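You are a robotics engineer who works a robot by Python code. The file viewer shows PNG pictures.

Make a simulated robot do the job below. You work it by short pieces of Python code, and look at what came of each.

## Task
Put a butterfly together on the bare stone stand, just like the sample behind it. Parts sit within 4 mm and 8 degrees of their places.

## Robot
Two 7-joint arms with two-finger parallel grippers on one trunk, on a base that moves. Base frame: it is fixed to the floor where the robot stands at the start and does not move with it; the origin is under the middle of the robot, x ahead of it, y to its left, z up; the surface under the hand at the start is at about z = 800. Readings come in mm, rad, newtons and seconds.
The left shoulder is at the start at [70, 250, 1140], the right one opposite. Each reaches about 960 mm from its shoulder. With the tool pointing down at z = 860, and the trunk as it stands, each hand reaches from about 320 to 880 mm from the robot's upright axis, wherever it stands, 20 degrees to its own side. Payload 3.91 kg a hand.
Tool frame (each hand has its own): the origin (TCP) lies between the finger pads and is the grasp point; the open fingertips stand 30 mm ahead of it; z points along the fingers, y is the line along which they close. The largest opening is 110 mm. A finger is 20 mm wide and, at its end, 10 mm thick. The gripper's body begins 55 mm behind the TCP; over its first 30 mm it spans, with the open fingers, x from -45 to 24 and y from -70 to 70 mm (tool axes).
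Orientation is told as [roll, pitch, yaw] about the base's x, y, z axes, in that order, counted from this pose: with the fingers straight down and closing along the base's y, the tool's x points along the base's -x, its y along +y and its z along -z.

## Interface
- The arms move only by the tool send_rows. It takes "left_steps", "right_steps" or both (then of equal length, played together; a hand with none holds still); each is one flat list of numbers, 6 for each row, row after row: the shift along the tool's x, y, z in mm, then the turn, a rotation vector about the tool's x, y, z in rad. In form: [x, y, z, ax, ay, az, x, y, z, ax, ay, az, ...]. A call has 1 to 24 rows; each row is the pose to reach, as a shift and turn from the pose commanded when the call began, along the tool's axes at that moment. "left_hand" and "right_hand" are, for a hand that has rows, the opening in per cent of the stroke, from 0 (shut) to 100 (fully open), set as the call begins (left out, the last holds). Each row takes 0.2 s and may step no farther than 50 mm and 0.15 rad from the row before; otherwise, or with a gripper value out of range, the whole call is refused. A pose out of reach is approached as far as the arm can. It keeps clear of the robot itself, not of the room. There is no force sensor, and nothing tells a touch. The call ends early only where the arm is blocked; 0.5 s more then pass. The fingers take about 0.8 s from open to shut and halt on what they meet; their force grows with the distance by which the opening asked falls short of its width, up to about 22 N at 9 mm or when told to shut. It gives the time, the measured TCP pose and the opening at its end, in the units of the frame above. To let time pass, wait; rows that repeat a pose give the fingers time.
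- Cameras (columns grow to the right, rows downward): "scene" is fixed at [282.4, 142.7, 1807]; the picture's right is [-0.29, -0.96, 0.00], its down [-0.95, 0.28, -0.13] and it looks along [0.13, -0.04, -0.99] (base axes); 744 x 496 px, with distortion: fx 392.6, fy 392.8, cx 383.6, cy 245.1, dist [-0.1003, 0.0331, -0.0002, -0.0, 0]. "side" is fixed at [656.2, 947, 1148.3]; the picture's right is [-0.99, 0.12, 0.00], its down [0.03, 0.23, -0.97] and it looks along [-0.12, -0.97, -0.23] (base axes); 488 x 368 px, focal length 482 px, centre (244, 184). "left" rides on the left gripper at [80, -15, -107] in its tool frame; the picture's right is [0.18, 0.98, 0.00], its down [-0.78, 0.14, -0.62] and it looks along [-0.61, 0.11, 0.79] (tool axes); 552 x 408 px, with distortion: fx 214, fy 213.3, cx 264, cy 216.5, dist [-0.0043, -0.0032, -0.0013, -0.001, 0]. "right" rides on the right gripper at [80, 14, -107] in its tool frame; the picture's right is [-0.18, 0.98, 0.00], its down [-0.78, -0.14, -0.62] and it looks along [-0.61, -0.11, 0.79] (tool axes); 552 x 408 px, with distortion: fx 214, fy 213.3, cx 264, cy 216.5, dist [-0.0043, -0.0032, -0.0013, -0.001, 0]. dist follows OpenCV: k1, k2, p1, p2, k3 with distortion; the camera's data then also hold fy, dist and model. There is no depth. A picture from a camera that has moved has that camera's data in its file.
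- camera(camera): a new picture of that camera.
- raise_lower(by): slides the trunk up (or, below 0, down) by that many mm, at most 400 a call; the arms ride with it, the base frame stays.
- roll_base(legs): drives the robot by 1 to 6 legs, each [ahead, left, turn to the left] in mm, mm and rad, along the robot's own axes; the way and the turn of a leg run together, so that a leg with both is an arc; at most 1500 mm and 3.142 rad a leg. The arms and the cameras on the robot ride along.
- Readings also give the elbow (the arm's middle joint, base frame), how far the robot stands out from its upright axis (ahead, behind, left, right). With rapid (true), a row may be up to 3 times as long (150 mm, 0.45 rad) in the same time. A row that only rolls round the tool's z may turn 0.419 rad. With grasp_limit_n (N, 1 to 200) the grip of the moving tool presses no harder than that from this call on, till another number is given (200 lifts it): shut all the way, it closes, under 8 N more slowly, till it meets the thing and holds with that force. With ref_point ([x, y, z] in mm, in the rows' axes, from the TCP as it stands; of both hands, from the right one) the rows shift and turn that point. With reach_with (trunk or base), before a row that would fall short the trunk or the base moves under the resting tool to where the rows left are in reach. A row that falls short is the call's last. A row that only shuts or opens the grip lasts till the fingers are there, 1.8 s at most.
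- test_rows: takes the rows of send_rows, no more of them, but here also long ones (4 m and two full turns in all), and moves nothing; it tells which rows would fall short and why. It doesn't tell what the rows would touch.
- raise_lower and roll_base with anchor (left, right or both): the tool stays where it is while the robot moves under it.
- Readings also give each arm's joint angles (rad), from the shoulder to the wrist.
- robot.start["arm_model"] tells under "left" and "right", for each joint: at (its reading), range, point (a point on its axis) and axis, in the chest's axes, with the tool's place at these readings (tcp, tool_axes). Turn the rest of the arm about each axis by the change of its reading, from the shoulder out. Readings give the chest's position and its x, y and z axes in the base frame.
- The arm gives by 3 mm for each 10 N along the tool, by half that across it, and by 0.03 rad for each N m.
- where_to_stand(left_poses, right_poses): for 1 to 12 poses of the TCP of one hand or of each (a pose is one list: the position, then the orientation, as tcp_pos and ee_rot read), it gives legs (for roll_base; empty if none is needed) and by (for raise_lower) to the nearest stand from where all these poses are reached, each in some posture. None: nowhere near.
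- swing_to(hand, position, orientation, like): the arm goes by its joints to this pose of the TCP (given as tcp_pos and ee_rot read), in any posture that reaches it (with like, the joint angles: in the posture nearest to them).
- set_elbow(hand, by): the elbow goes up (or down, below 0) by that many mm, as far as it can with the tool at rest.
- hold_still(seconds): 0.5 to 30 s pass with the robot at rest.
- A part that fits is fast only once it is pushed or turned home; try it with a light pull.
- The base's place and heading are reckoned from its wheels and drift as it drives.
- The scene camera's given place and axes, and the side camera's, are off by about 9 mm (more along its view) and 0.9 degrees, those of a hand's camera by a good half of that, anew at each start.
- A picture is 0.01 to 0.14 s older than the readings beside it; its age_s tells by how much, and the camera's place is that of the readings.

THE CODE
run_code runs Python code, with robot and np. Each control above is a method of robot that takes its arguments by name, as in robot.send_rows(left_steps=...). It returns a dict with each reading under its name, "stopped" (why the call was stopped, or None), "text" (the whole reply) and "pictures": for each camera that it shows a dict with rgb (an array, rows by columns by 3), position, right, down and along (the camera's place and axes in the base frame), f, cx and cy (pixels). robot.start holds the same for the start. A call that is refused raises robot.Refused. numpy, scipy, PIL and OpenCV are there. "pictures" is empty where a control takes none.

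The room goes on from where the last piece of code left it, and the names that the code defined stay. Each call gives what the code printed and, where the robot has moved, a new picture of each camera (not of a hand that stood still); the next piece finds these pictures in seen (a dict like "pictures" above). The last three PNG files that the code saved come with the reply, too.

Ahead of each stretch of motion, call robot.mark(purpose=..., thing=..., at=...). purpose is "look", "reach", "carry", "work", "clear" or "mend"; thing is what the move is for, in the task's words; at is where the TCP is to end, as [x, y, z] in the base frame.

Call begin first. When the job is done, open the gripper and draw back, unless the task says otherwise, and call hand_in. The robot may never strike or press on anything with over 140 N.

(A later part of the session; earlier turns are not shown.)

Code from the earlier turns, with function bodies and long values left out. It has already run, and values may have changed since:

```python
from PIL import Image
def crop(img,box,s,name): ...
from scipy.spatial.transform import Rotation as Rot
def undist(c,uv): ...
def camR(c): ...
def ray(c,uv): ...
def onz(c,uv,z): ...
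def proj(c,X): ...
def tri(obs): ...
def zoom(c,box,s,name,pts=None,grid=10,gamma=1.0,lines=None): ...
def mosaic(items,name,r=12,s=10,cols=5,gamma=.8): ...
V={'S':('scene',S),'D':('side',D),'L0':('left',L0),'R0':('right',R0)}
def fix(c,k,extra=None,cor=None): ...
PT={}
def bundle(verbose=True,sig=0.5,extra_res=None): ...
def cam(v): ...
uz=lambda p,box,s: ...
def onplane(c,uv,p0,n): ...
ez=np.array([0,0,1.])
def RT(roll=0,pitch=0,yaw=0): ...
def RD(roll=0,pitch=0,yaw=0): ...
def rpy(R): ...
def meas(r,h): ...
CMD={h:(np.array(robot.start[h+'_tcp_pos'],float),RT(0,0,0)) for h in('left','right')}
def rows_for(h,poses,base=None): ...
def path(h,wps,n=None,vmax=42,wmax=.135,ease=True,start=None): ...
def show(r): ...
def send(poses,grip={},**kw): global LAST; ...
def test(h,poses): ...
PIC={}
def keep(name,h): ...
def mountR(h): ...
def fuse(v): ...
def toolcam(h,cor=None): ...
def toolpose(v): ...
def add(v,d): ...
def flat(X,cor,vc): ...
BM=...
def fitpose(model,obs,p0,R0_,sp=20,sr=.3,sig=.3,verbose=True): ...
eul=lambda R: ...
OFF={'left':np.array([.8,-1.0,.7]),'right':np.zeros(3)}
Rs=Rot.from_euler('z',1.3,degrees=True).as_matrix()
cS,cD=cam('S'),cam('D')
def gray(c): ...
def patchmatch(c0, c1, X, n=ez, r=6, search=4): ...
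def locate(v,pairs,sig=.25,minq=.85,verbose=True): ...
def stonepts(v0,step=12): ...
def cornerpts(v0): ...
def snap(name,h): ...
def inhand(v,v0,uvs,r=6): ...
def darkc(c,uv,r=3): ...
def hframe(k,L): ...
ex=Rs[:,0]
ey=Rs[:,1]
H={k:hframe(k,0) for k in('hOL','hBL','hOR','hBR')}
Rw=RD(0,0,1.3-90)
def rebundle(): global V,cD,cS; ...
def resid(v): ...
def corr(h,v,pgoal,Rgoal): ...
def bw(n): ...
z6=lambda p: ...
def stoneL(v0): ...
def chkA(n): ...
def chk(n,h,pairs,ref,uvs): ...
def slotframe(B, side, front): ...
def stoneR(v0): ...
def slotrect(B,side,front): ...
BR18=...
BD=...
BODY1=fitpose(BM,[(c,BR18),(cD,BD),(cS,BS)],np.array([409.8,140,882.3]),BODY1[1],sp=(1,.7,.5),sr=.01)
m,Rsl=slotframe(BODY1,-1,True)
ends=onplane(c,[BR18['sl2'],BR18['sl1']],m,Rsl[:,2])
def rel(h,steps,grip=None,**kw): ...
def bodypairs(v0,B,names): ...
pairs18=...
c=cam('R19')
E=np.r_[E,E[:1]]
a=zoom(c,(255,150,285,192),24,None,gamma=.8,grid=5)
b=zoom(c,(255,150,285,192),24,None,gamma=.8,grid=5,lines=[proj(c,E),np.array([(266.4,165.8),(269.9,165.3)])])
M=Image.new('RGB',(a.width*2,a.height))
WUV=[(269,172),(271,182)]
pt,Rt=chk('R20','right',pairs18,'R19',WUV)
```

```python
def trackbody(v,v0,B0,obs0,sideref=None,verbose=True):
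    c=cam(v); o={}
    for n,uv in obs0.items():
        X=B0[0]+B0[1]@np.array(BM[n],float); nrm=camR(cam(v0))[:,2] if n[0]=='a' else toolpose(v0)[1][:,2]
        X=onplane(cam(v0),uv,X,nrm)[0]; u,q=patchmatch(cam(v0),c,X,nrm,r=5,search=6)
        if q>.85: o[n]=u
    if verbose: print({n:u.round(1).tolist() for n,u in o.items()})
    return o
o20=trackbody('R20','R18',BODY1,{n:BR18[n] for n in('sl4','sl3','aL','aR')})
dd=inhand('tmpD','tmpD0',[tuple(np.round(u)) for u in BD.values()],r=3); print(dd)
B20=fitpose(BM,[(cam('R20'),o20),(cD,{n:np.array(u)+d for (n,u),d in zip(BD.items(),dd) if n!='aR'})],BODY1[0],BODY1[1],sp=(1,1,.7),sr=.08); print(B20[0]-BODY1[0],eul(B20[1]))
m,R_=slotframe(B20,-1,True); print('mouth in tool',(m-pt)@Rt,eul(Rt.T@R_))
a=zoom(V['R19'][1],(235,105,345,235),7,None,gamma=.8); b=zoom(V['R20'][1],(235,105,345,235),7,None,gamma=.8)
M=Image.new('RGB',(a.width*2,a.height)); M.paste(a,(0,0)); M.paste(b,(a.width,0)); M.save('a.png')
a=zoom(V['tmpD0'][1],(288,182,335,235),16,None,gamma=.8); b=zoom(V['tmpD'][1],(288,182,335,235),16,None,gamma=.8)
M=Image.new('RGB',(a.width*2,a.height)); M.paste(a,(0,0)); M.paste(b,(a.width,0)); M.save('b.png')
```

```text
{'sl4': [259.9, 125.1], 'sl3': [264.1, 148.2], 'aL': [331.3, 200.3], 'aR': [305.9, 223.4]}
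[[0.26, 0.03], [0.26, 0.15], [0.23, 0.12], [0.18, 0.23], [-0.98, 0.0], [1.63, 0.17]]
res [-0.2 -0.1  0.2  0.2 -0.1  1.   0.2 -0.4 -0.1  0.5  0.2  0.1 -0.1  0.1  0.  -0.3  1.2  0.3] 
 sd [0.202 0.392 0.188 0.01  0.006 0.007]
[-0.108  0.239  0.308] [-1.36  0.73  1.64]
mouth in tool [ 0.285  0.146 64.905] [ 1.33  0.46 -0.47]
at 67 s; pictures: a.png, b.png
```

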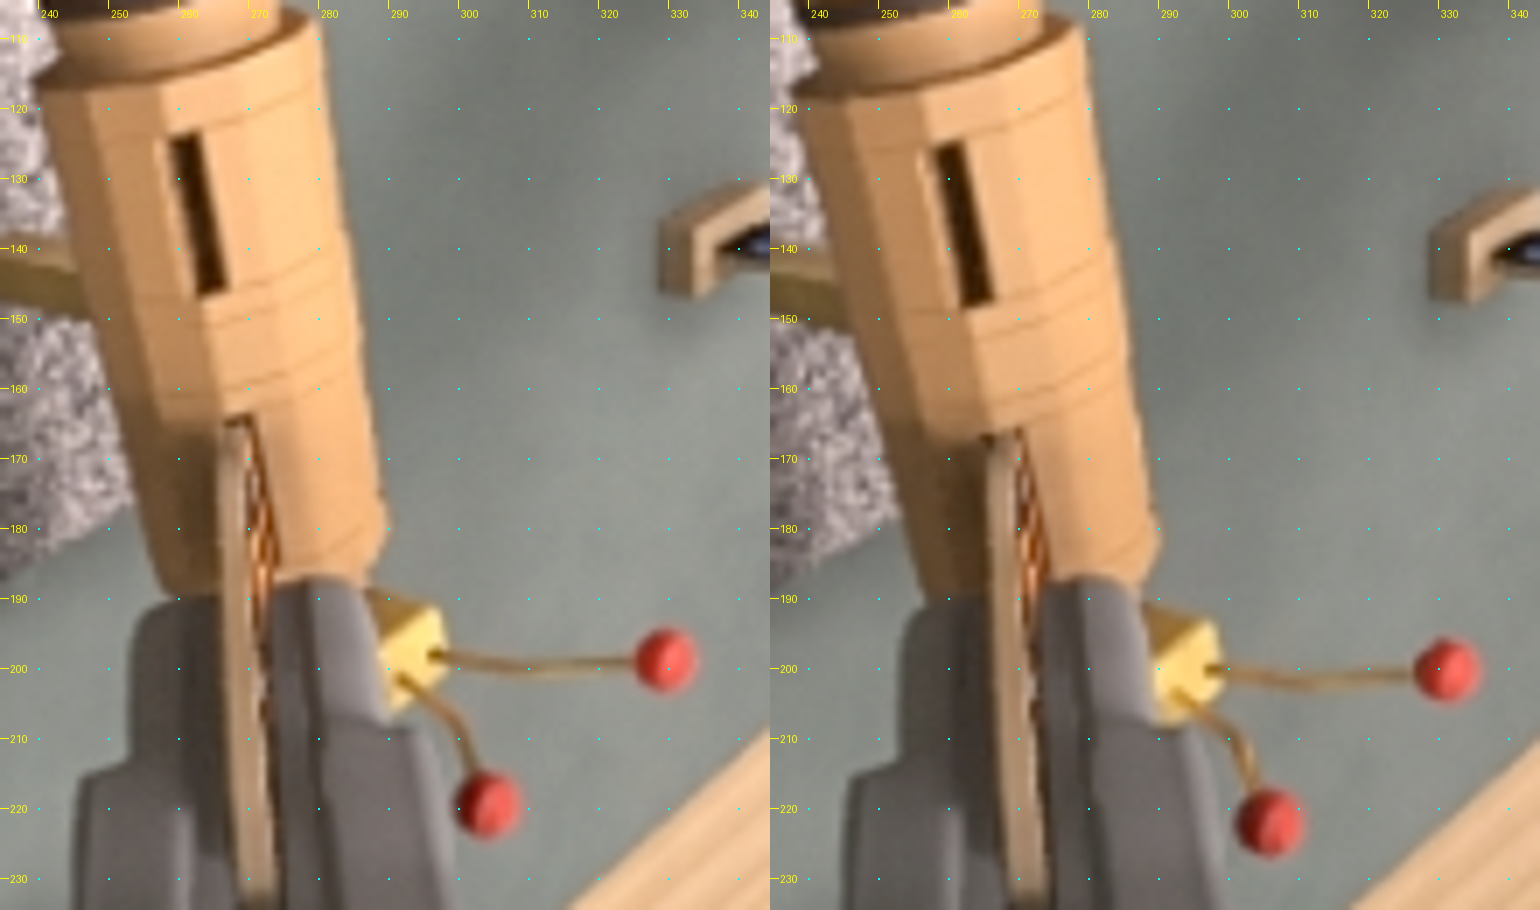

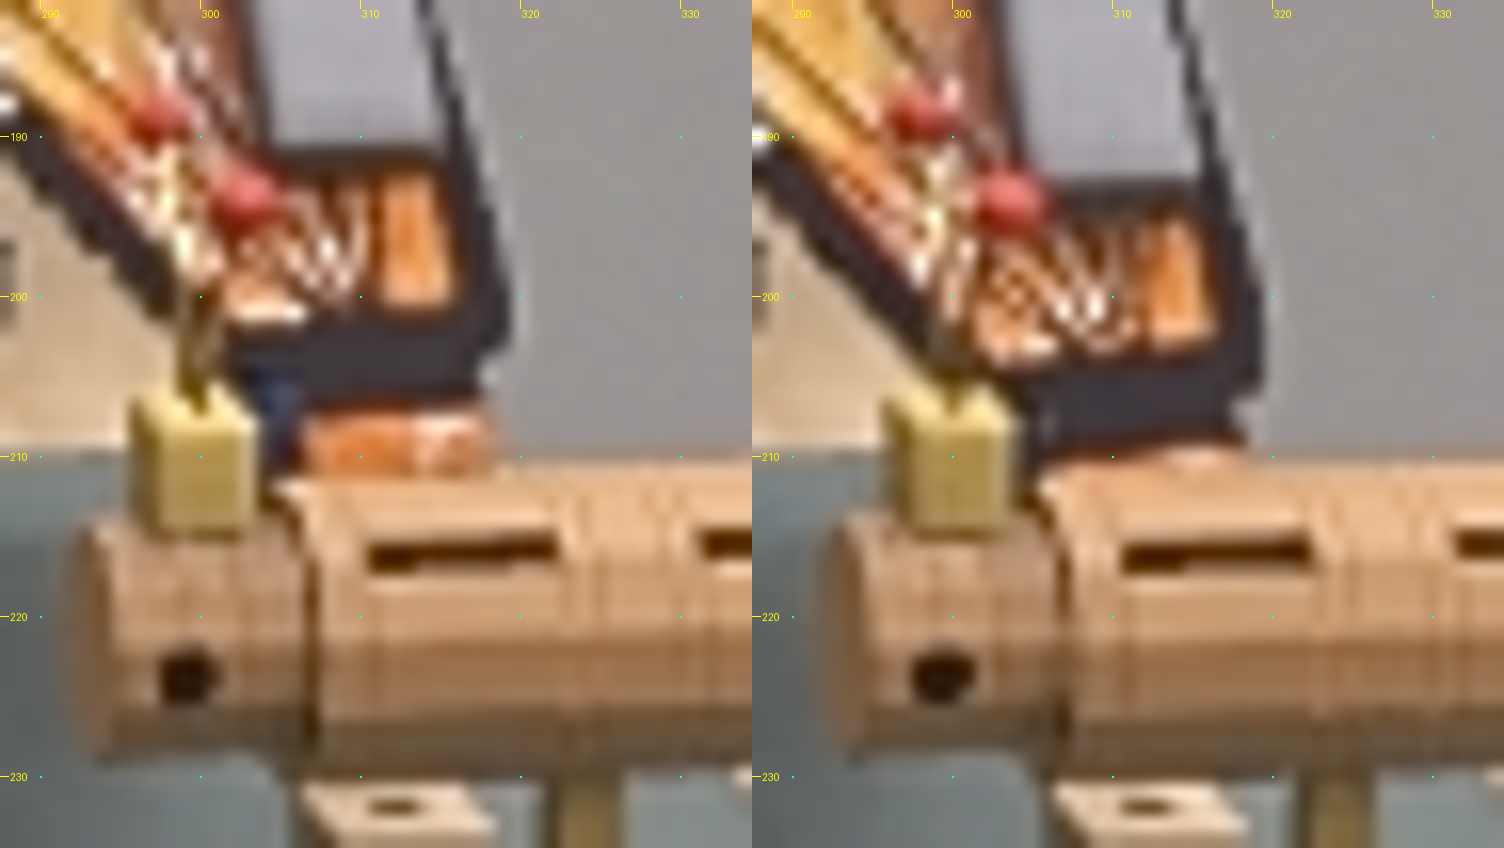

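```python
def brightc(c,uv,r=2):
    g=c['rgb'].astype(float).min(2); u,v=int(round(uv[0])),int(round(uv[1])); w=g[v-r:v+r+1,u-r:u+r+1]; w=np.clip(w-.5*w.max(),0,None)
    gy,gx=np.mgrid[-r:r+1,-r:r+1]; return np.array([u+(w*gx).sum()/w.sum(),v+(w*gy).sum()/w.sum()])
# reference dots of the sample's right wings, in (along body, radius)
c0=cam('L0'); c5=cam('R5')
zl=[(256,868),(220,881),(184,896),(153,916),(131,939),(118,964),(112,990),(113,1015),(121,1037),(142,1053),(177,1051),(213,1038),(245,1021),(275,1004)]
zd=[(457,348),(452,301),(441,259),(422,220),(386,188),(347,164),(301,146),(256,131),(207,126),(160,132),(135,167),(133,211),(144,255),(160,295)]
WO=np.array([tri([(c0,uz(a,(0,0),4)),(cD,uz(b,(160,155),9))])[0] for a,b in zip(zl,zd)])
sb=(PT['sballL']+PT['sballR'])/2; so=sb-Rs@[46.8,0,55.6]; print(so,PT['stail'])
Q=(WO-so)@Rs; REFO=np.c_[Q[:,0]-19.02,np.hypot(Q[:,1],Q[:,2])-16.55]; print(REFO.round(1).tolist())
def rigid2(A,B):
    a,b=A-A.mean(0),B-B.mean(0); th=np.arctan2((a[:,0]*b[:,1]-a[:,1]*b[:,0]).sum(),(a*b).sum()); R=np.array([[np.cos(th),-np.sin(th)],[np.sin(th),np.cos(th)]]); t=B.mean(0)-R@A.mean(0)
    return np.degrees(th),t,np.abs(A@R.T+t-B).max()
D18=PIC['R18']['side']; p18,R18=toolpose('R18')
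du=[brightc(D18,u) for u in[(297,159.2),(292,157.7),(287,156.7),(282,156.1),(277.2,157.2),(275.5,161),(276.4,165.8),(278.4,170),(280.6,174.4)]]
X=(onplane(cD,du,p18+R18@[0,1.8,0],R18[:,1])-p18)@R18; W2=np.c_[-X[:,0],-X[:,2]]; print(W2.round(1).tolist())
for k in(4,5): print(k,rigid2(REFO[k:k+9],W2))
```

```text
[604.385 144.252 882.75 ] [518.207 142.516 884.176]
[[-12.4, 45.2], [-12.0, 55.2], [-10.4, 65.0], [-6.9, 73.9], [-0.3, 81.7], [7.4, 87.6], [16.5, 92.4], [25.5, 95.7], [35.4, 97.3], [44.8, 95.7], [50.1, 88.1], [50.8, 78.2], [48.9, 68.3], [45.9, 58.7]]
[[13.1, 31.4], [22.4, 34.6], [31.8, 37.5], [41.6, 40.5], [51.4, 37.8], [55.2, 28.7], [54.9, 18.0], [52.5, 8.9], [48.7, -0.4]]
4 (np.float64(-25.885048535080344), array([-24.697, -38.607]), np.float64(4.326427351248931))
5 (np.float64(-4.412218294689432), array([ -1.263, -55.31 ]), np.float64(1.4753630015526795))
at 67 s; pictures: none, as the robot has not moved
```

```python
def pivot(h,steps,piv,grip=None):
    p0,R0c=CMD[h]; piv=np.array(piv,float); ps=[]
    for s in steps:
        Rr=Rot.from_rotvec(np.radians(s[3:])).as_matrix()
        ps.append((p0+R0c@(np.array(s[:3])+piv-Rr@piv),R0c@Rr))
    return send({h:ps},{} if grip is None else {h:grip})
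r=pivot('right',[(.1,-.3,.5,0,-1.5,0),(.2,-.3,2,0,-2.8,0),(.2,-.3,5,0,-2.8,0),(.2,-.3,8.5,0,-2.8,0),(.2,-.3,12,0,-2.8,0)],(0,0,66))
snap('R21','right'); pt,Rt=locate('R21',pairs18); print(pt,np.degrees(rpy(Rt)),'true-cmd (tool)',(pt-CMD['right'][0]-[-1.5,-.5,.2])@Rt)
V['tmpD']=('side',robot.camera(camera='side')['pictures']['side'])
def bodyfit(v,v0,B0,obs0,sideuv=None):
    o=trackbody(v,v0,B0,obs0)
    keys=['sr1','sr2','sr3','sr4']; dd=inhand('tmpD','tmpD0',[tuple(np.round(BD[k])) for k in keys],r=3)
    B=fitpose(BM,[(cam(v),o),(cD,{k:np.array(BD[k])+d for k,d in zip(keys,dd)})],B0[0],B0[1],sp=(1,1,.7),sr=.08); print('body',B[0],eul(B[1])); return B
B21=bodyfit('R21','R18',BODY1,{n:BR18[n] for n in('sl4','sl3','aL','aR')})
m,R_=slotframe(B21,-1,True); print('mouth in tool',(m-pt)@Rt,eul(Rt.T@R_), inhand('R21','R19',[(270,186)],r=4))
zoom(V['R21'][1],(235,105,345,235),8,'a.png',gamma=.8); zoom(V['tmpD'][1],(270,155,345,235),13,'b.png',gamma=.8)
```

```text
left [389.5 348.8 973. ] [ -0.23   0.17 -88.98] w 52.7 meas-cmd [ 0.2 -1.   1.6] [ 0.17  0.23 -0.28] q [1.388, 1.386, -1.286, 2.358, 1.62, -1.672, -0.581]
right [428.   92.6 936.6] [42.   -1.38 -1.03] w 2.5 meas-cmd [ 0.2 -3.2  2.3] [ 0.28  0.04 -0.06] q [1.33, 0.443, -1.497, 2.112, -1.883, 0.929, -1.449]
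stopped None t 67.9 chest [3.5, 0.3, 1138.3]
locate R21 37 of 44 rms 0.14 [-0.351 -0.34  -0.581  0.001 -0.001 -0.002]
[427.223  93.2   937.015] [41.815 -1.395 -0.967] true-cmd (tool) [-1.002  0.128 -3.204]
{'sl4': [260.6, 130.8], 'sl3': [264.8, 154.0], 'aL': [333.1, 206.6], 'aR': [306.8, 231.8]}
res [-0.4 -0.2  0.1  0.2 -0.1  0.7  0.3 -0.5  0.1  0.6  0.4 -0.1 -0.1  0.1 -0.1 -0.3] 
 sd [0.214 0.393 0.187 0.01  0.006 0.007]
body [409.55  141.244 883.191] [-0.46  1.93  2.27]
mouth in tool [-0.508  0.329 56.631] [ 0.58  4.63 -0.19] [[-0.15, 0.14]]
at 68 s; pictures: scene, right, side, a.png, b.png
```

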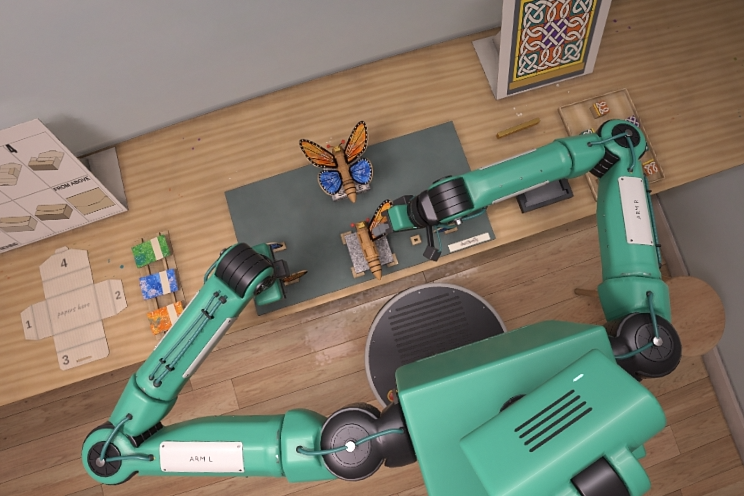

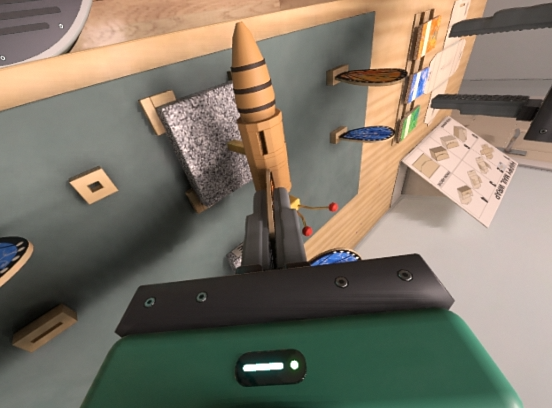

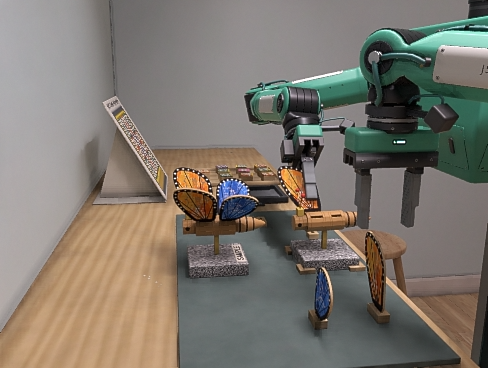

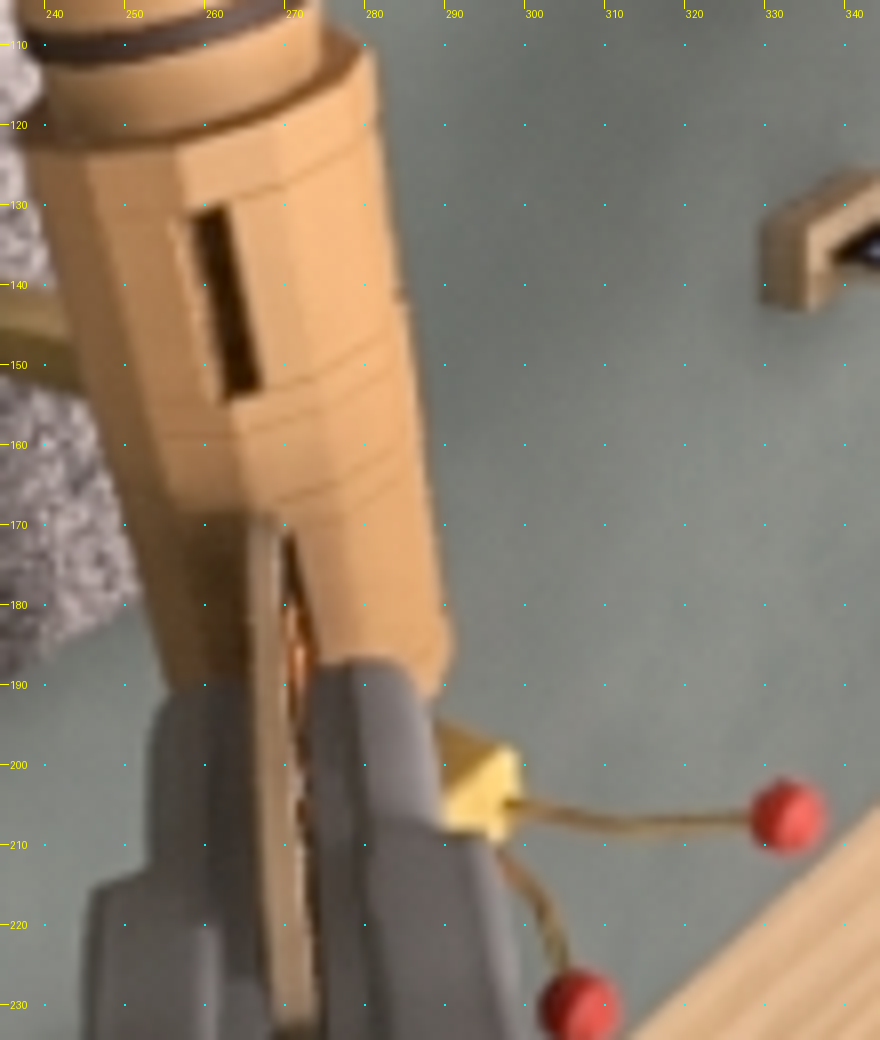

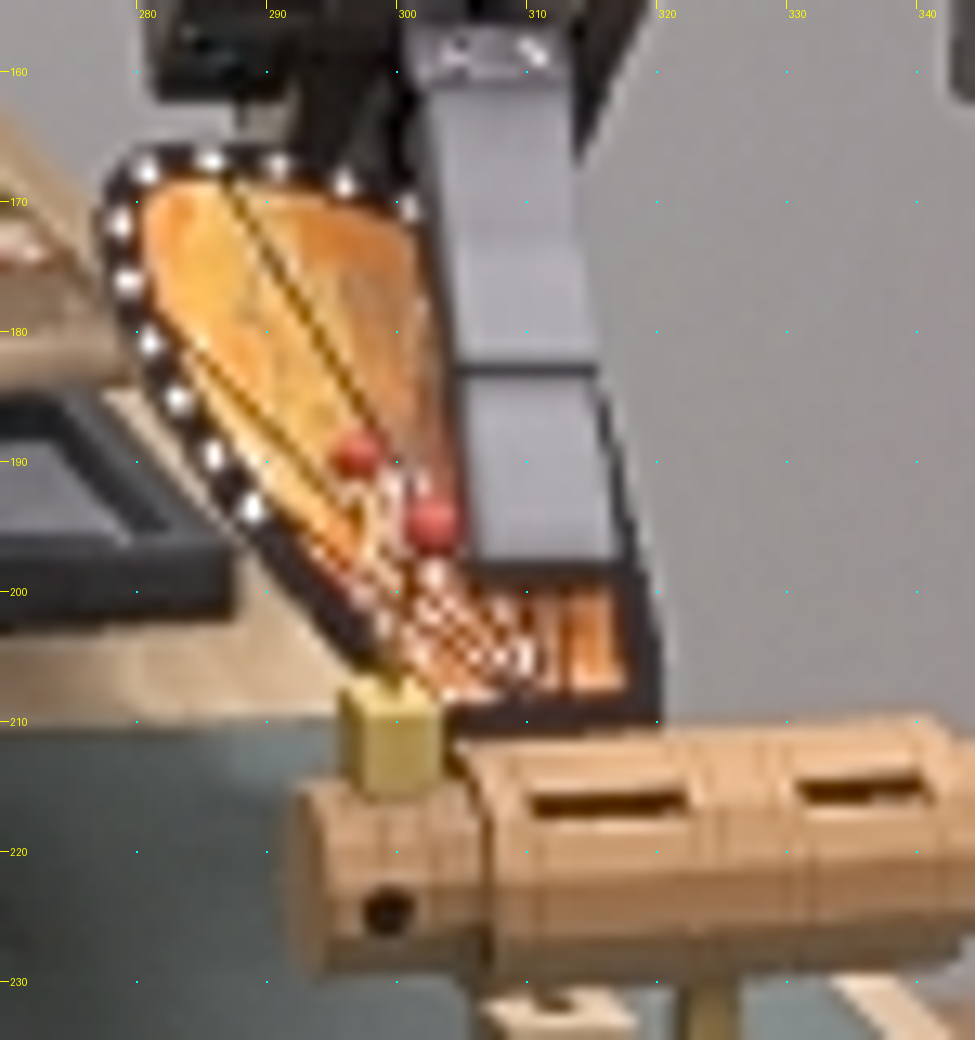

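```python
r=rel('right',[(0,0,-2.5),(0,0,-5)])
snap('R22','right'); pt,Rt=locate('R22',pairs18); print(pt,np.degrees(rpy(Rt)),'true-cmd (tool)',(pt-CMD['right'][0]-[-1.5,-.5,.2])@Rt)
V['tmpD']=('side',robot.camera(camera='side')['pictures']['side'])
B22=bodyfit('R22','R18',BODY1,{n:BR18[n] for n in('sl4','sl3','aL','aR')})
m,R_=slotframe(B22,-1,True); print('mouth in tool',(m-pt)@Rt,eul(Rt.T@R_), inhand('R22','R19',[(270,186)],r=4))
Dq=V['tmpD'][1]
Xp=np.array([m+R_@[-s_,1.8,-h] for s_,h in REFO[5:]]); up=proj(cD,Xp); du=np.array([brightc(Dq,brightc(Dq,u)) for u in up]); print((du-up).round(1).tolist())
X=(onplane(cD,du,m+R_@[0,1.8,0],R_[:,1])-m)@R_; print(rigid2(REFO[5:],np.c_[-X[:,0],-X[:,2]]))
zoom(Dq,(270,155,345,235),13,'b.png',gamma=.8,pts=up)
```

```text
left [389.6 349.5 972.7] [ -0.23   0.17 -88.98] w 52.7 meas-cmd [ 0.3 -0.3  1.3] [ 0.17  0.23 -0.28] q [1.388, 1.386, -1.286, 2.36, 1.62, -1.672, -0.581]
right [427.9  92.4 937.9] [41.88 -1.38 -1.15] w 2.5 meas-cmd [ 0.2 -0.  -0.1] [ 0.16  0.04 -0.18] q [1.333, 0.449, -1.496, 2.117, -1.878, 0.932, -1.447]
stopped None t 68.9 chest [4.2, 2.3, 1138.2]
locate R22 38 of 44 rms 0.16 [ 0.151 -0.576 -0.924 -0.002 -0.003  0.   ]
[426.396  92.053 938.489] [41.695 -1.409 -0.925] true-cmd (tool) [-0.231  0.25  -0.091]
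{'sl4': [260.1, 128.7], 'sl3': [264.5, 152.4], 'aL': [333.3, 206.2], 'aR': [306.5, 230.6]}
res [-0.4 -0.1  0.1  0.1  0.   0.8  0.3 -0.5 -0.1  0.5  0.4  0.2  0.  -0.   0.  -0.3] 
 sd [0.218 0.39  0.183 0.01  0.007 0.007]
body [409.06  141.072 883.284] [-0.17 -0.45  0.51]
mouth in tool [-0.016  0.25  57.296] [ 0.13  1.67 -0.44] [[-0.14, 0.23]]
[[2.1, -0.6], [-1.9, 0.5], [-2.0, 0.5], [-1.9, -0.4], [-1.7, -0.3], [-1.7, 1.2], [-0.9, 1.0], [-1.1, 1.2], [-0.8, 0.7]]
(np.float64(-2.463392447463472), array([-1.394,  0.765]), np.float64(6.637225751276645))
at 69 s; pictures: scene, side, b.png
```

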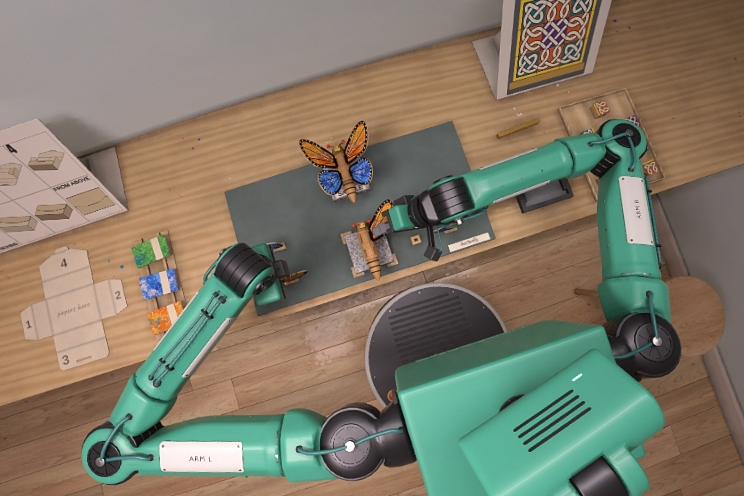

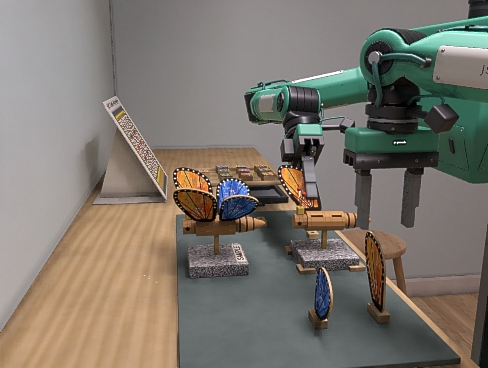

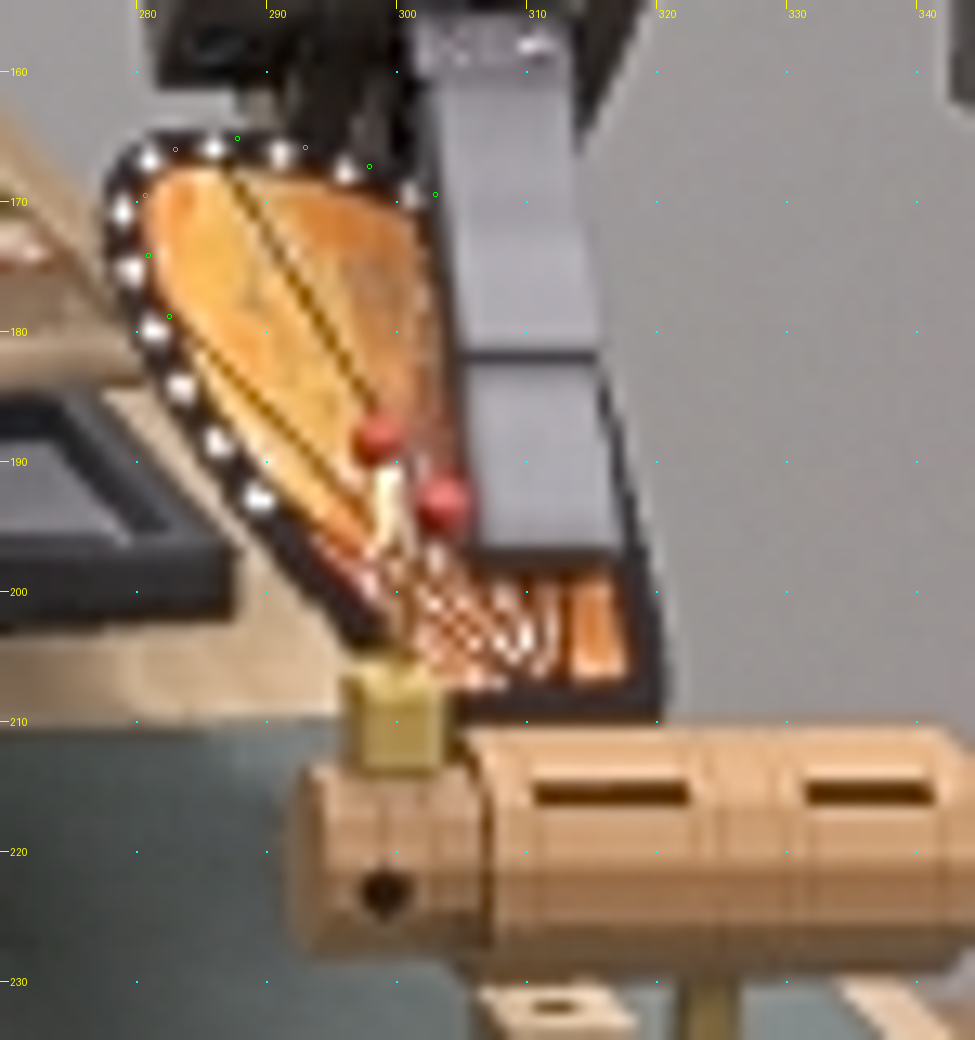

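```python
r=rel('right',[(0,0,-1.6)])
snap('R23','right'); pt,Rt=locate('R23',pairs18); print(pt,np.degrees(rpy(Rt)),'true-cmd (tool)',(pt-CMD['right'][0]-[-1.5,-.5,.2])@Rt)
V['tmpD']=('side',robot.camera(camera='side')['pictures']['side'])
B23=bodyfit('R23','R18',BODY1,{n:BR18[n] for n in('sl4','sl3','aL','aR')})
m,R_=slotframe(B23,-1,True); print('mouth in tool',(m-pt)@Rt,eul(Rt.T@R_))
for v in('R22','R23'): print(inhand(v,'R21',[(260,131),(265,154),(333,207)],r=5))
```

```text
left [389.7 349.4 972.7] [ -0.23   0.17 -88.98] w 52.7 meas-cmd [ 0.4 -0.4  1.3] [ 0.17  0.23 -0.28] q [1.388, 1.386, -1.286, 2.36, 1.62, -1.672, -0.581]
right [427.7  92.7 938.1] [41.88 -1.38 -1.15] w 2.5 meas-cmd [ 0.1  1.3 -1.1] [ 0.16  0.04 -0.18] q [1.335, 0.45, -1.494, 2.121, -1.876, 0.932, -1.447]
stopped None t 69.4 chest [4.3, 2.3, 1138.2]
locate R23 38 of 44 rms 0.17 [ 0.141 -0.469 -1.719 -0.001 -0.001 -0.002]
[426.381  91.266 939.375] [41.69  -1.397 -0.954] true-cmd (tool) [-0.251  0.253  0.323]
{'sl4': [260.2, 128.1], 'sl3': [264.5, 151.8], 'aL': [332.8, 205.3], 'aR': [306.3, 229.5]}
res [-0.4 -0.1  0.1  0.1  0.1  0.8  0.3 -0.5 -0.1  0.5  0.5  0.3  0.  -0.   0.  -0.3] 
 sd [0.218 0.392 0.184 0.01  0.007 0.007]
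body [409.012 140.952 883.287] [-0.43 -0.35  0.39]
mouth in tool [ 0.061  0.192 58.397] [ 0.4   1.68 -0.31]
[[-0.54, -2.15], [-0.33, -1.55], [0.27, -0.46]]
[[-0.49, -2.69], [-0.34, -2.16], [-0.19, -1.33]]
at 69 s; pictures: scene, side
```

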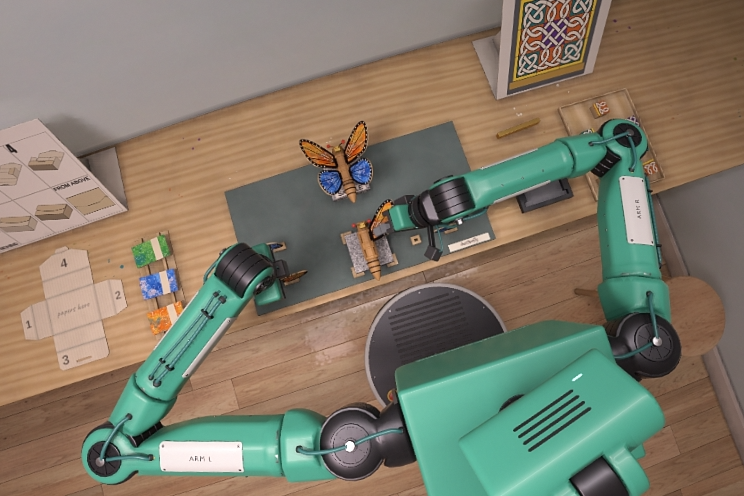

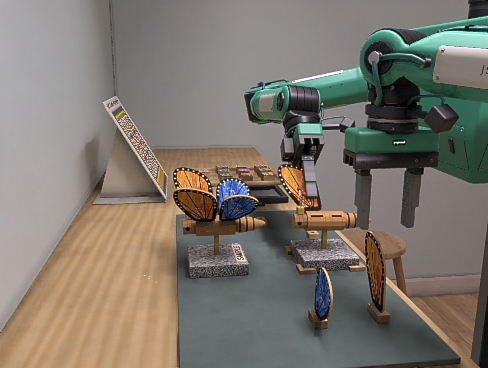

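```python
r=rel('right',[(0,0,3),(0,0,6),(0,0,8.3)])
snap('R24','right'); pt,Rt=locate('R24',pairs18); print(pt,np.degrees(rpy(Rt)),'true-cmd (tool)',(pt-CMD['right'][0]-[-1.5,-.5,.2])@Rt)
V['tmpD']=('side',robot.camera(camera='side')['pictures']['side'])
B24=bodyfit('R24','R18',BODY1,{n:BR18[n] for n in('sl4','sl3','aL','aR')})
m,R_=slotframe(B24,-1,True); print('mouth in tool',(m-pt)@Rt,eul(Rt.T@R_))
print(inhand('R24','R21',[(260,131),(265,154),(333,207),(270,186)],r=5))
print('stone',inhand('tmpD','tmpD0',[(323,245),(305,262),(352,260),(295,243)],r=4))
```

```text
left [389.7 349.1 973. ] [ -0.23   0.17 -88.98] w 52.7 meas-cmd [ 0.4 -0.7  1.6] [ 0.17  0.23 -0.28] q [1.388, 1.388, -1.286, 2.358, 1.62, -1.67, -0.581]
right [428.2  93.3 936. ] [42.11 -1.38 -1.15] w 2.5 meas-cmd [ 0.3 -3.6  3. ] [ 0.39  0.04 -0.17] q [1.328, 0.442, -1.497, 2.112, -1.885, 0.929, -1.449]
stopped None t 70.1 chest [3.4, 0.5, 1138.8]
locate R24 37 of 44 rms 0.13 [-0.073 -0.482 -0.701 -0.001 -0.004  0.   ]
[427.201  93.164 936.758] [41.899 -1.409 -1.004] true-cmd (tool) [-0.976 -0.06  -4.737]
{'sl4': [260.4, 130.9], 'sl3': [264.7, 154.1], 'aL': [333.2, 206.4], 'aR': [306.8, 231.8]}
res [-0.4 -0.2  0.1  0.1 -0.   0.7  0.3 -0.4 -0.   0.6  0.4  0.  -0.1  0.  -0.1 -0.4] 
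 sd [0.214 0.394 0.187 0.01  0.006 0.007]
body [409.424 141.206 883.119] [-0.22  1.97  2.61]
mouth in tool [-0.44   0.375 56.58 ] [ 0.41  4.93 -0.43]
[[-0.23, 0.08], [-0.1, 0.08], [0.13, -0.21], [-0.02, 0.05]]
stone [[-0.1, -0.23], [-0.0, 0.01], [0.0, -0.0], [-0.18, -0.16]]
at 70 s; pictures: scene, side
```

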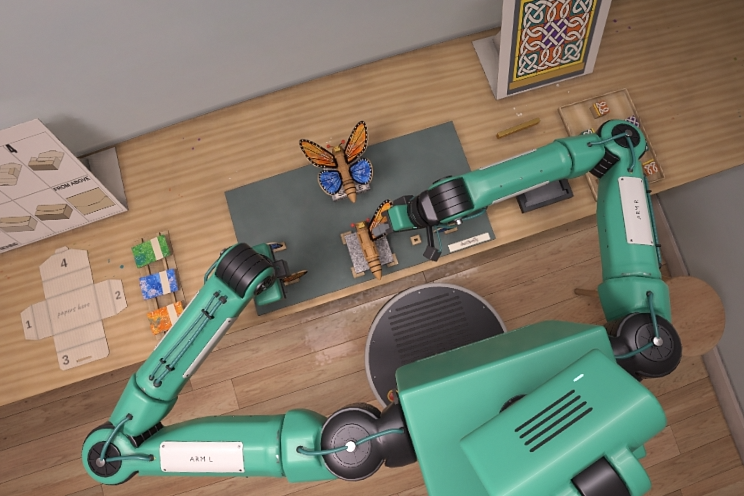

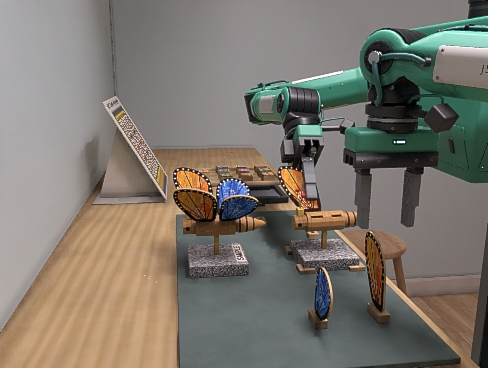

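```python
c5=cam('R5'); c0=cam('L0')
zl=[(252,836),(217,845),(181,848),(149,845),(123,835),(101,818),(86,797),(79,773),(81,748),(93,724),(114,705),(144,691),(179,687)]
zd=[(522,355),(523,321),(529,288),(546,259),(574,237),(609,225),(647,221),(685,228),(720,240),(753,261),(780,287),(795,318),(796,350)]
zr=[(745,944),(757,1002),(759,1060),(742,1115),(704,1160),(650,1187),(588,1199),None,(463,1177),(404,1148),(357,1107),(327,1056),(319,1000)]
WB=np.array([tri([(c0,uz(a,(0,0),4)),(cD,uz(b,(160,155),9))]+([(c5,z6(r_))] if r_ else []))[0] for a,b,r_ in zip(zl,zd,zr)])
Q=(WB-so-[.3,0,0])@Rs; REFB=np.c_[-Q[:,0]-17.1,np.hypot(Q[:,1],Q[:,2])-16.55]; print(REFB.round(1).tolist())
for k in H: H[k]=hframe(k,0)
print(H)
c15=cam('R15'); zoom(c15,(80,145,195,260),10,'a.png',gamma=.7,grid=5)
robot.mark(purpose='clear',thing='right orange wing',at=[425,37,1001])
r=rel('right',[(0,0,-2.8),(0,0,-5.2)])
p0,R0c=CMD['right']; preBR=H['hBR']+[0,0,55+75]
ps=[CMD['right']]+path('right',[(p0+R0c@[0,0,-45],R0c),(p0+R0c@[3,0,-88],R0c),([408,-30,1000],RD(18,0,-45)),(preBR-OFF['right'],Rw)])
print(len(ps)); t=test('right',ps)
if 'every row' in t['text']: r=send({'right':ps},{'right':24})
```

```text
[[-10.4, 42.4], [-10.0, 50.7], [-8.2, 58.5], [-4.4, 65.1], [1.7, 69.6], [9.0, 72.1], [16.9, 72.5], [24.5, 70.8], [31.6, 67.8], [37.9, 62.9], [42.7, 56.7], [45.1, 49.4], [44.6, 41.8]]
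{'hOL': array([390.23 , 350.122, 819.178]), 'hBL': array([479.697, 357.957, 819.205]), 'hOR': array([490.071, -77.321, 819.379]), 'hBR': array([400.007, -73.662, 819.344])}
left [389.5 349.7 973.2] [ -0.11   0.17 -88.75] w 52.7 meas-cmd [ 0.2 -0.1  1.8] [ 0.17  0.12 -0.05] q [1.388, 1.388, -1.286, 2.358, 1.62, -1.672, -0.581]
right [428.3  92.9 936.1] [42.11 -1.32 -1.09] w 2.5 meas-cmd [ 0.6 -0.5 -0.8] [ 0.39  0.1  -0.12] q [1.33, 0.447, -1.496, 2.115, -1.88, 0.929, -1.45]
stopped None t 70.9 chest [3.0, 1.7, 1138.4]
17
every row is in reach
left [389.5 349.5 973.7] [ -0.23   0.   -88.92] w 52.7 meas-cmd [ 0.2 -0.3  2.3] [-0.    0.23 -0.22] q [1.391, 1.388, -1.285, 2.358, 1.625, -1.676, -0.581]
right [399.6 -75.  950.9] [  0.     0.   -88.69] w 26.6 meas-cmd [-0.1 -0.4  1.9] [-0.    0.    0.01] q [1.566, 0.562, -1.552, 2.251, -1.566, 1.585, 0.094]
stopped None t 75.2 chest [3.4, 0.6, 1136.7]
at 75 s; pictures: scene, right, side, a.png
```

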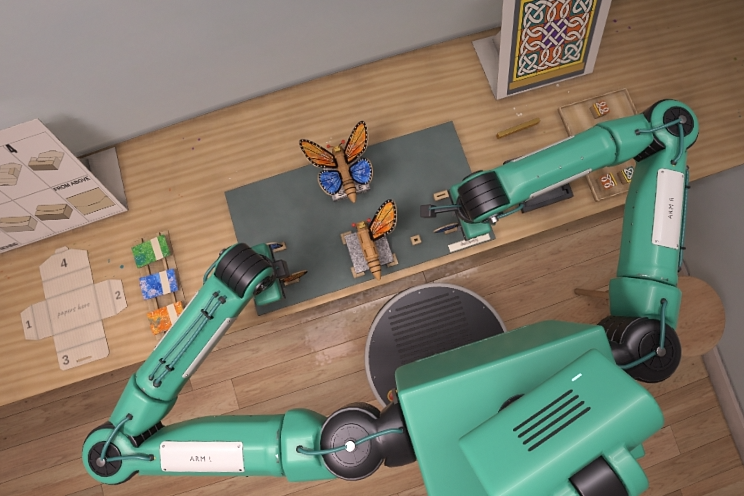

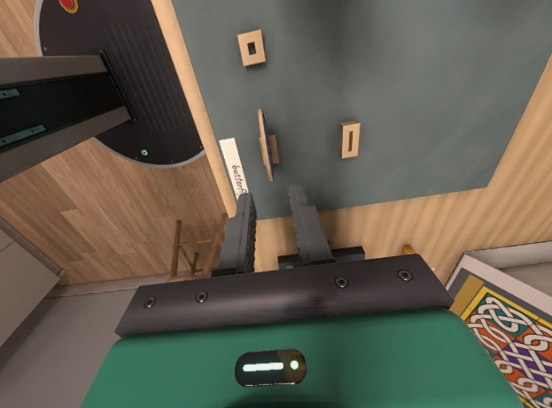

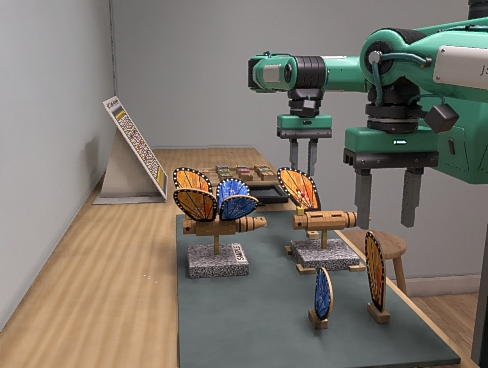

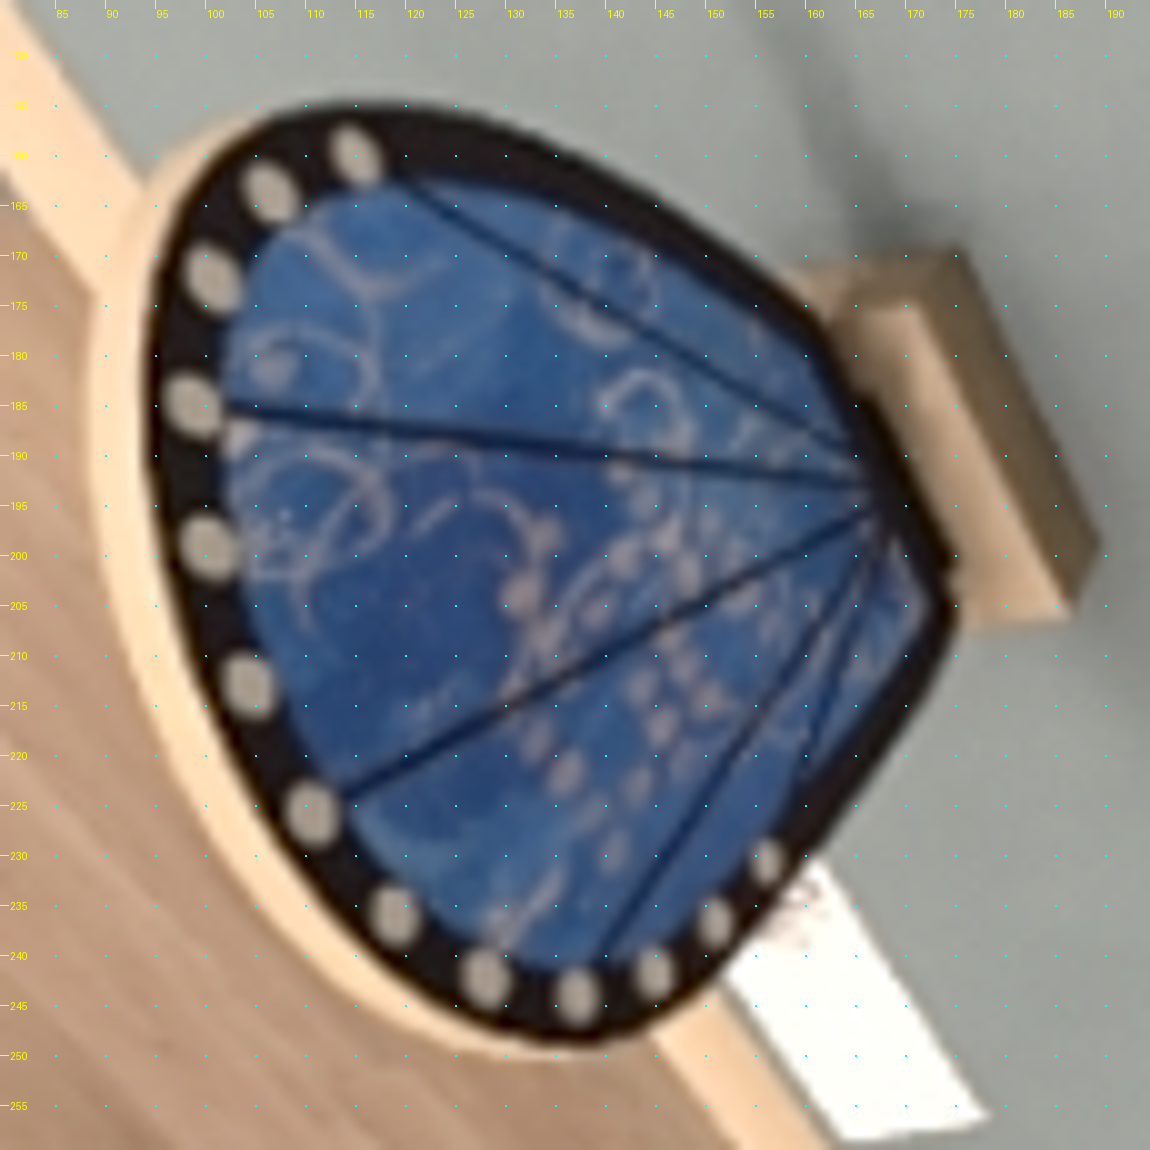

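```python
keep('R25','right'); fuse('R25')
hp=[('R17',PT[n]) for n in('hAN_NR','hAN_NL','hAN_FL','hOR_NL','hOR_FL','hOR_NR','matFR')]
locate('R15',hp); c15=cam('R15')
pt,Rt=locate('R25',hp); print(pt,np.degrees(rpy(Rt)))
db=[(156.2,230.6),(151.1,236.8),(145,241.8),(137.3,244),(128.1,242.4),(119,236),(110.8,225.8),(104.4,213),(100.2,199.3),(98.9,185),(100.8,172.4),(106.6,163.7),(115.2,159.9)]
# wing pose: dots on the face +1.55 mm
def wingfit(REF,obs,p0,R0_,face):
    M={i:(s_,face,h) for i,(s_,h) in enumerate(REF)}
    return fitpose(M,obs,p0,R0_,sp=(1,.3,3),sr=(.03,.1,.03),sig=.5)
RhB=np.array([ey,-ex,ez]).T   # s along +y, h up
pw,Rw_=wingfit(REFB,[(c15,dict(enumerate(db)))],H['hBR']+[0,0,1.5],RhB,-1.55); print((pw-H['hBR'])@RhB,eul(RhB.T@Rw_))
X=(onplane(c15,db,H['hBR']+ex*1.55,ex)-H['hBR'])@RhB; print(rigid2(REFB,X[:,[0,2]]))
print('holder',onz(c15,[(171.3,174.8),(186.8,206.5)],819.3)-H['hBR'])
c=cam('R25')
OUTB=np.array([(-9,2),(-11,6),(-11,43),(-6,60),(5,71),(23,74),(39,68),(50,56),(52,44),(45,28),(30,12),(15,4)])
zoom(c,(245,100,295,190),12,'a.png',gamma=.7,grid=5,pts=proj(c,[H['hBR']+Rs@[x,y,0] for x in(-9,9) for y in(-16.5,16.5)]),lines=[proj(c,[H['hBR']+Rs@[dx,s_,h] for s_,h in OUTB]) for dx in(-1.55,1.55)])
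zoom(seen['side'],(270,155,365,235),13,'b.png',gamma=.8,grid=5); zoom(seen['scene'],(340,190,410,290),12,'c.png',gamma=.8,grid=5)
```

```text
R25 mount [  79.192   14.409 -107.1  ] [[-0.1788, 0.9839, -0.0006], [-0.7764, -0.1414, -0.6142], [-0.6043, -0.1094, 0.7892]] 0.046
locate R15 7 of 7 rms 0.15 [ 0.009 -1.075 -0.491  0.001 -0.002  0.003]
locate R25 5 of 7 rms 0.22 [-0.506 -0.988  0.048  0.001 -0.    -0.   ]
[399.614 -74.282 950.055] [  0.019   0.17  -88.584]
res [ 0.2 -0.3  0.1  0.1 -0.3  0.5 -0.4  0.5 -0.  -0.2  0.1 -0.4 -0.  -0.2  0.2 -0.1  0.1  0.   0.1  0.1  0.2  0.1 -0.   0.  -0.4  0.2] 
 sd [0.436 0.27  0.431 0.007 0.006 0.007]
[ 0.871 -0.064  0.044] [-0.46  3.46  0.4 ]
(np.float64(-3.17342394302724), array([1.489, 0.509]), np.float64(0.4581279830553626))
holder [[  8.387  16.577  -0.044]
 [  8.835 -16.526  -0.044]]
at 75 s; pictures: a.png, b.png, c.png
```

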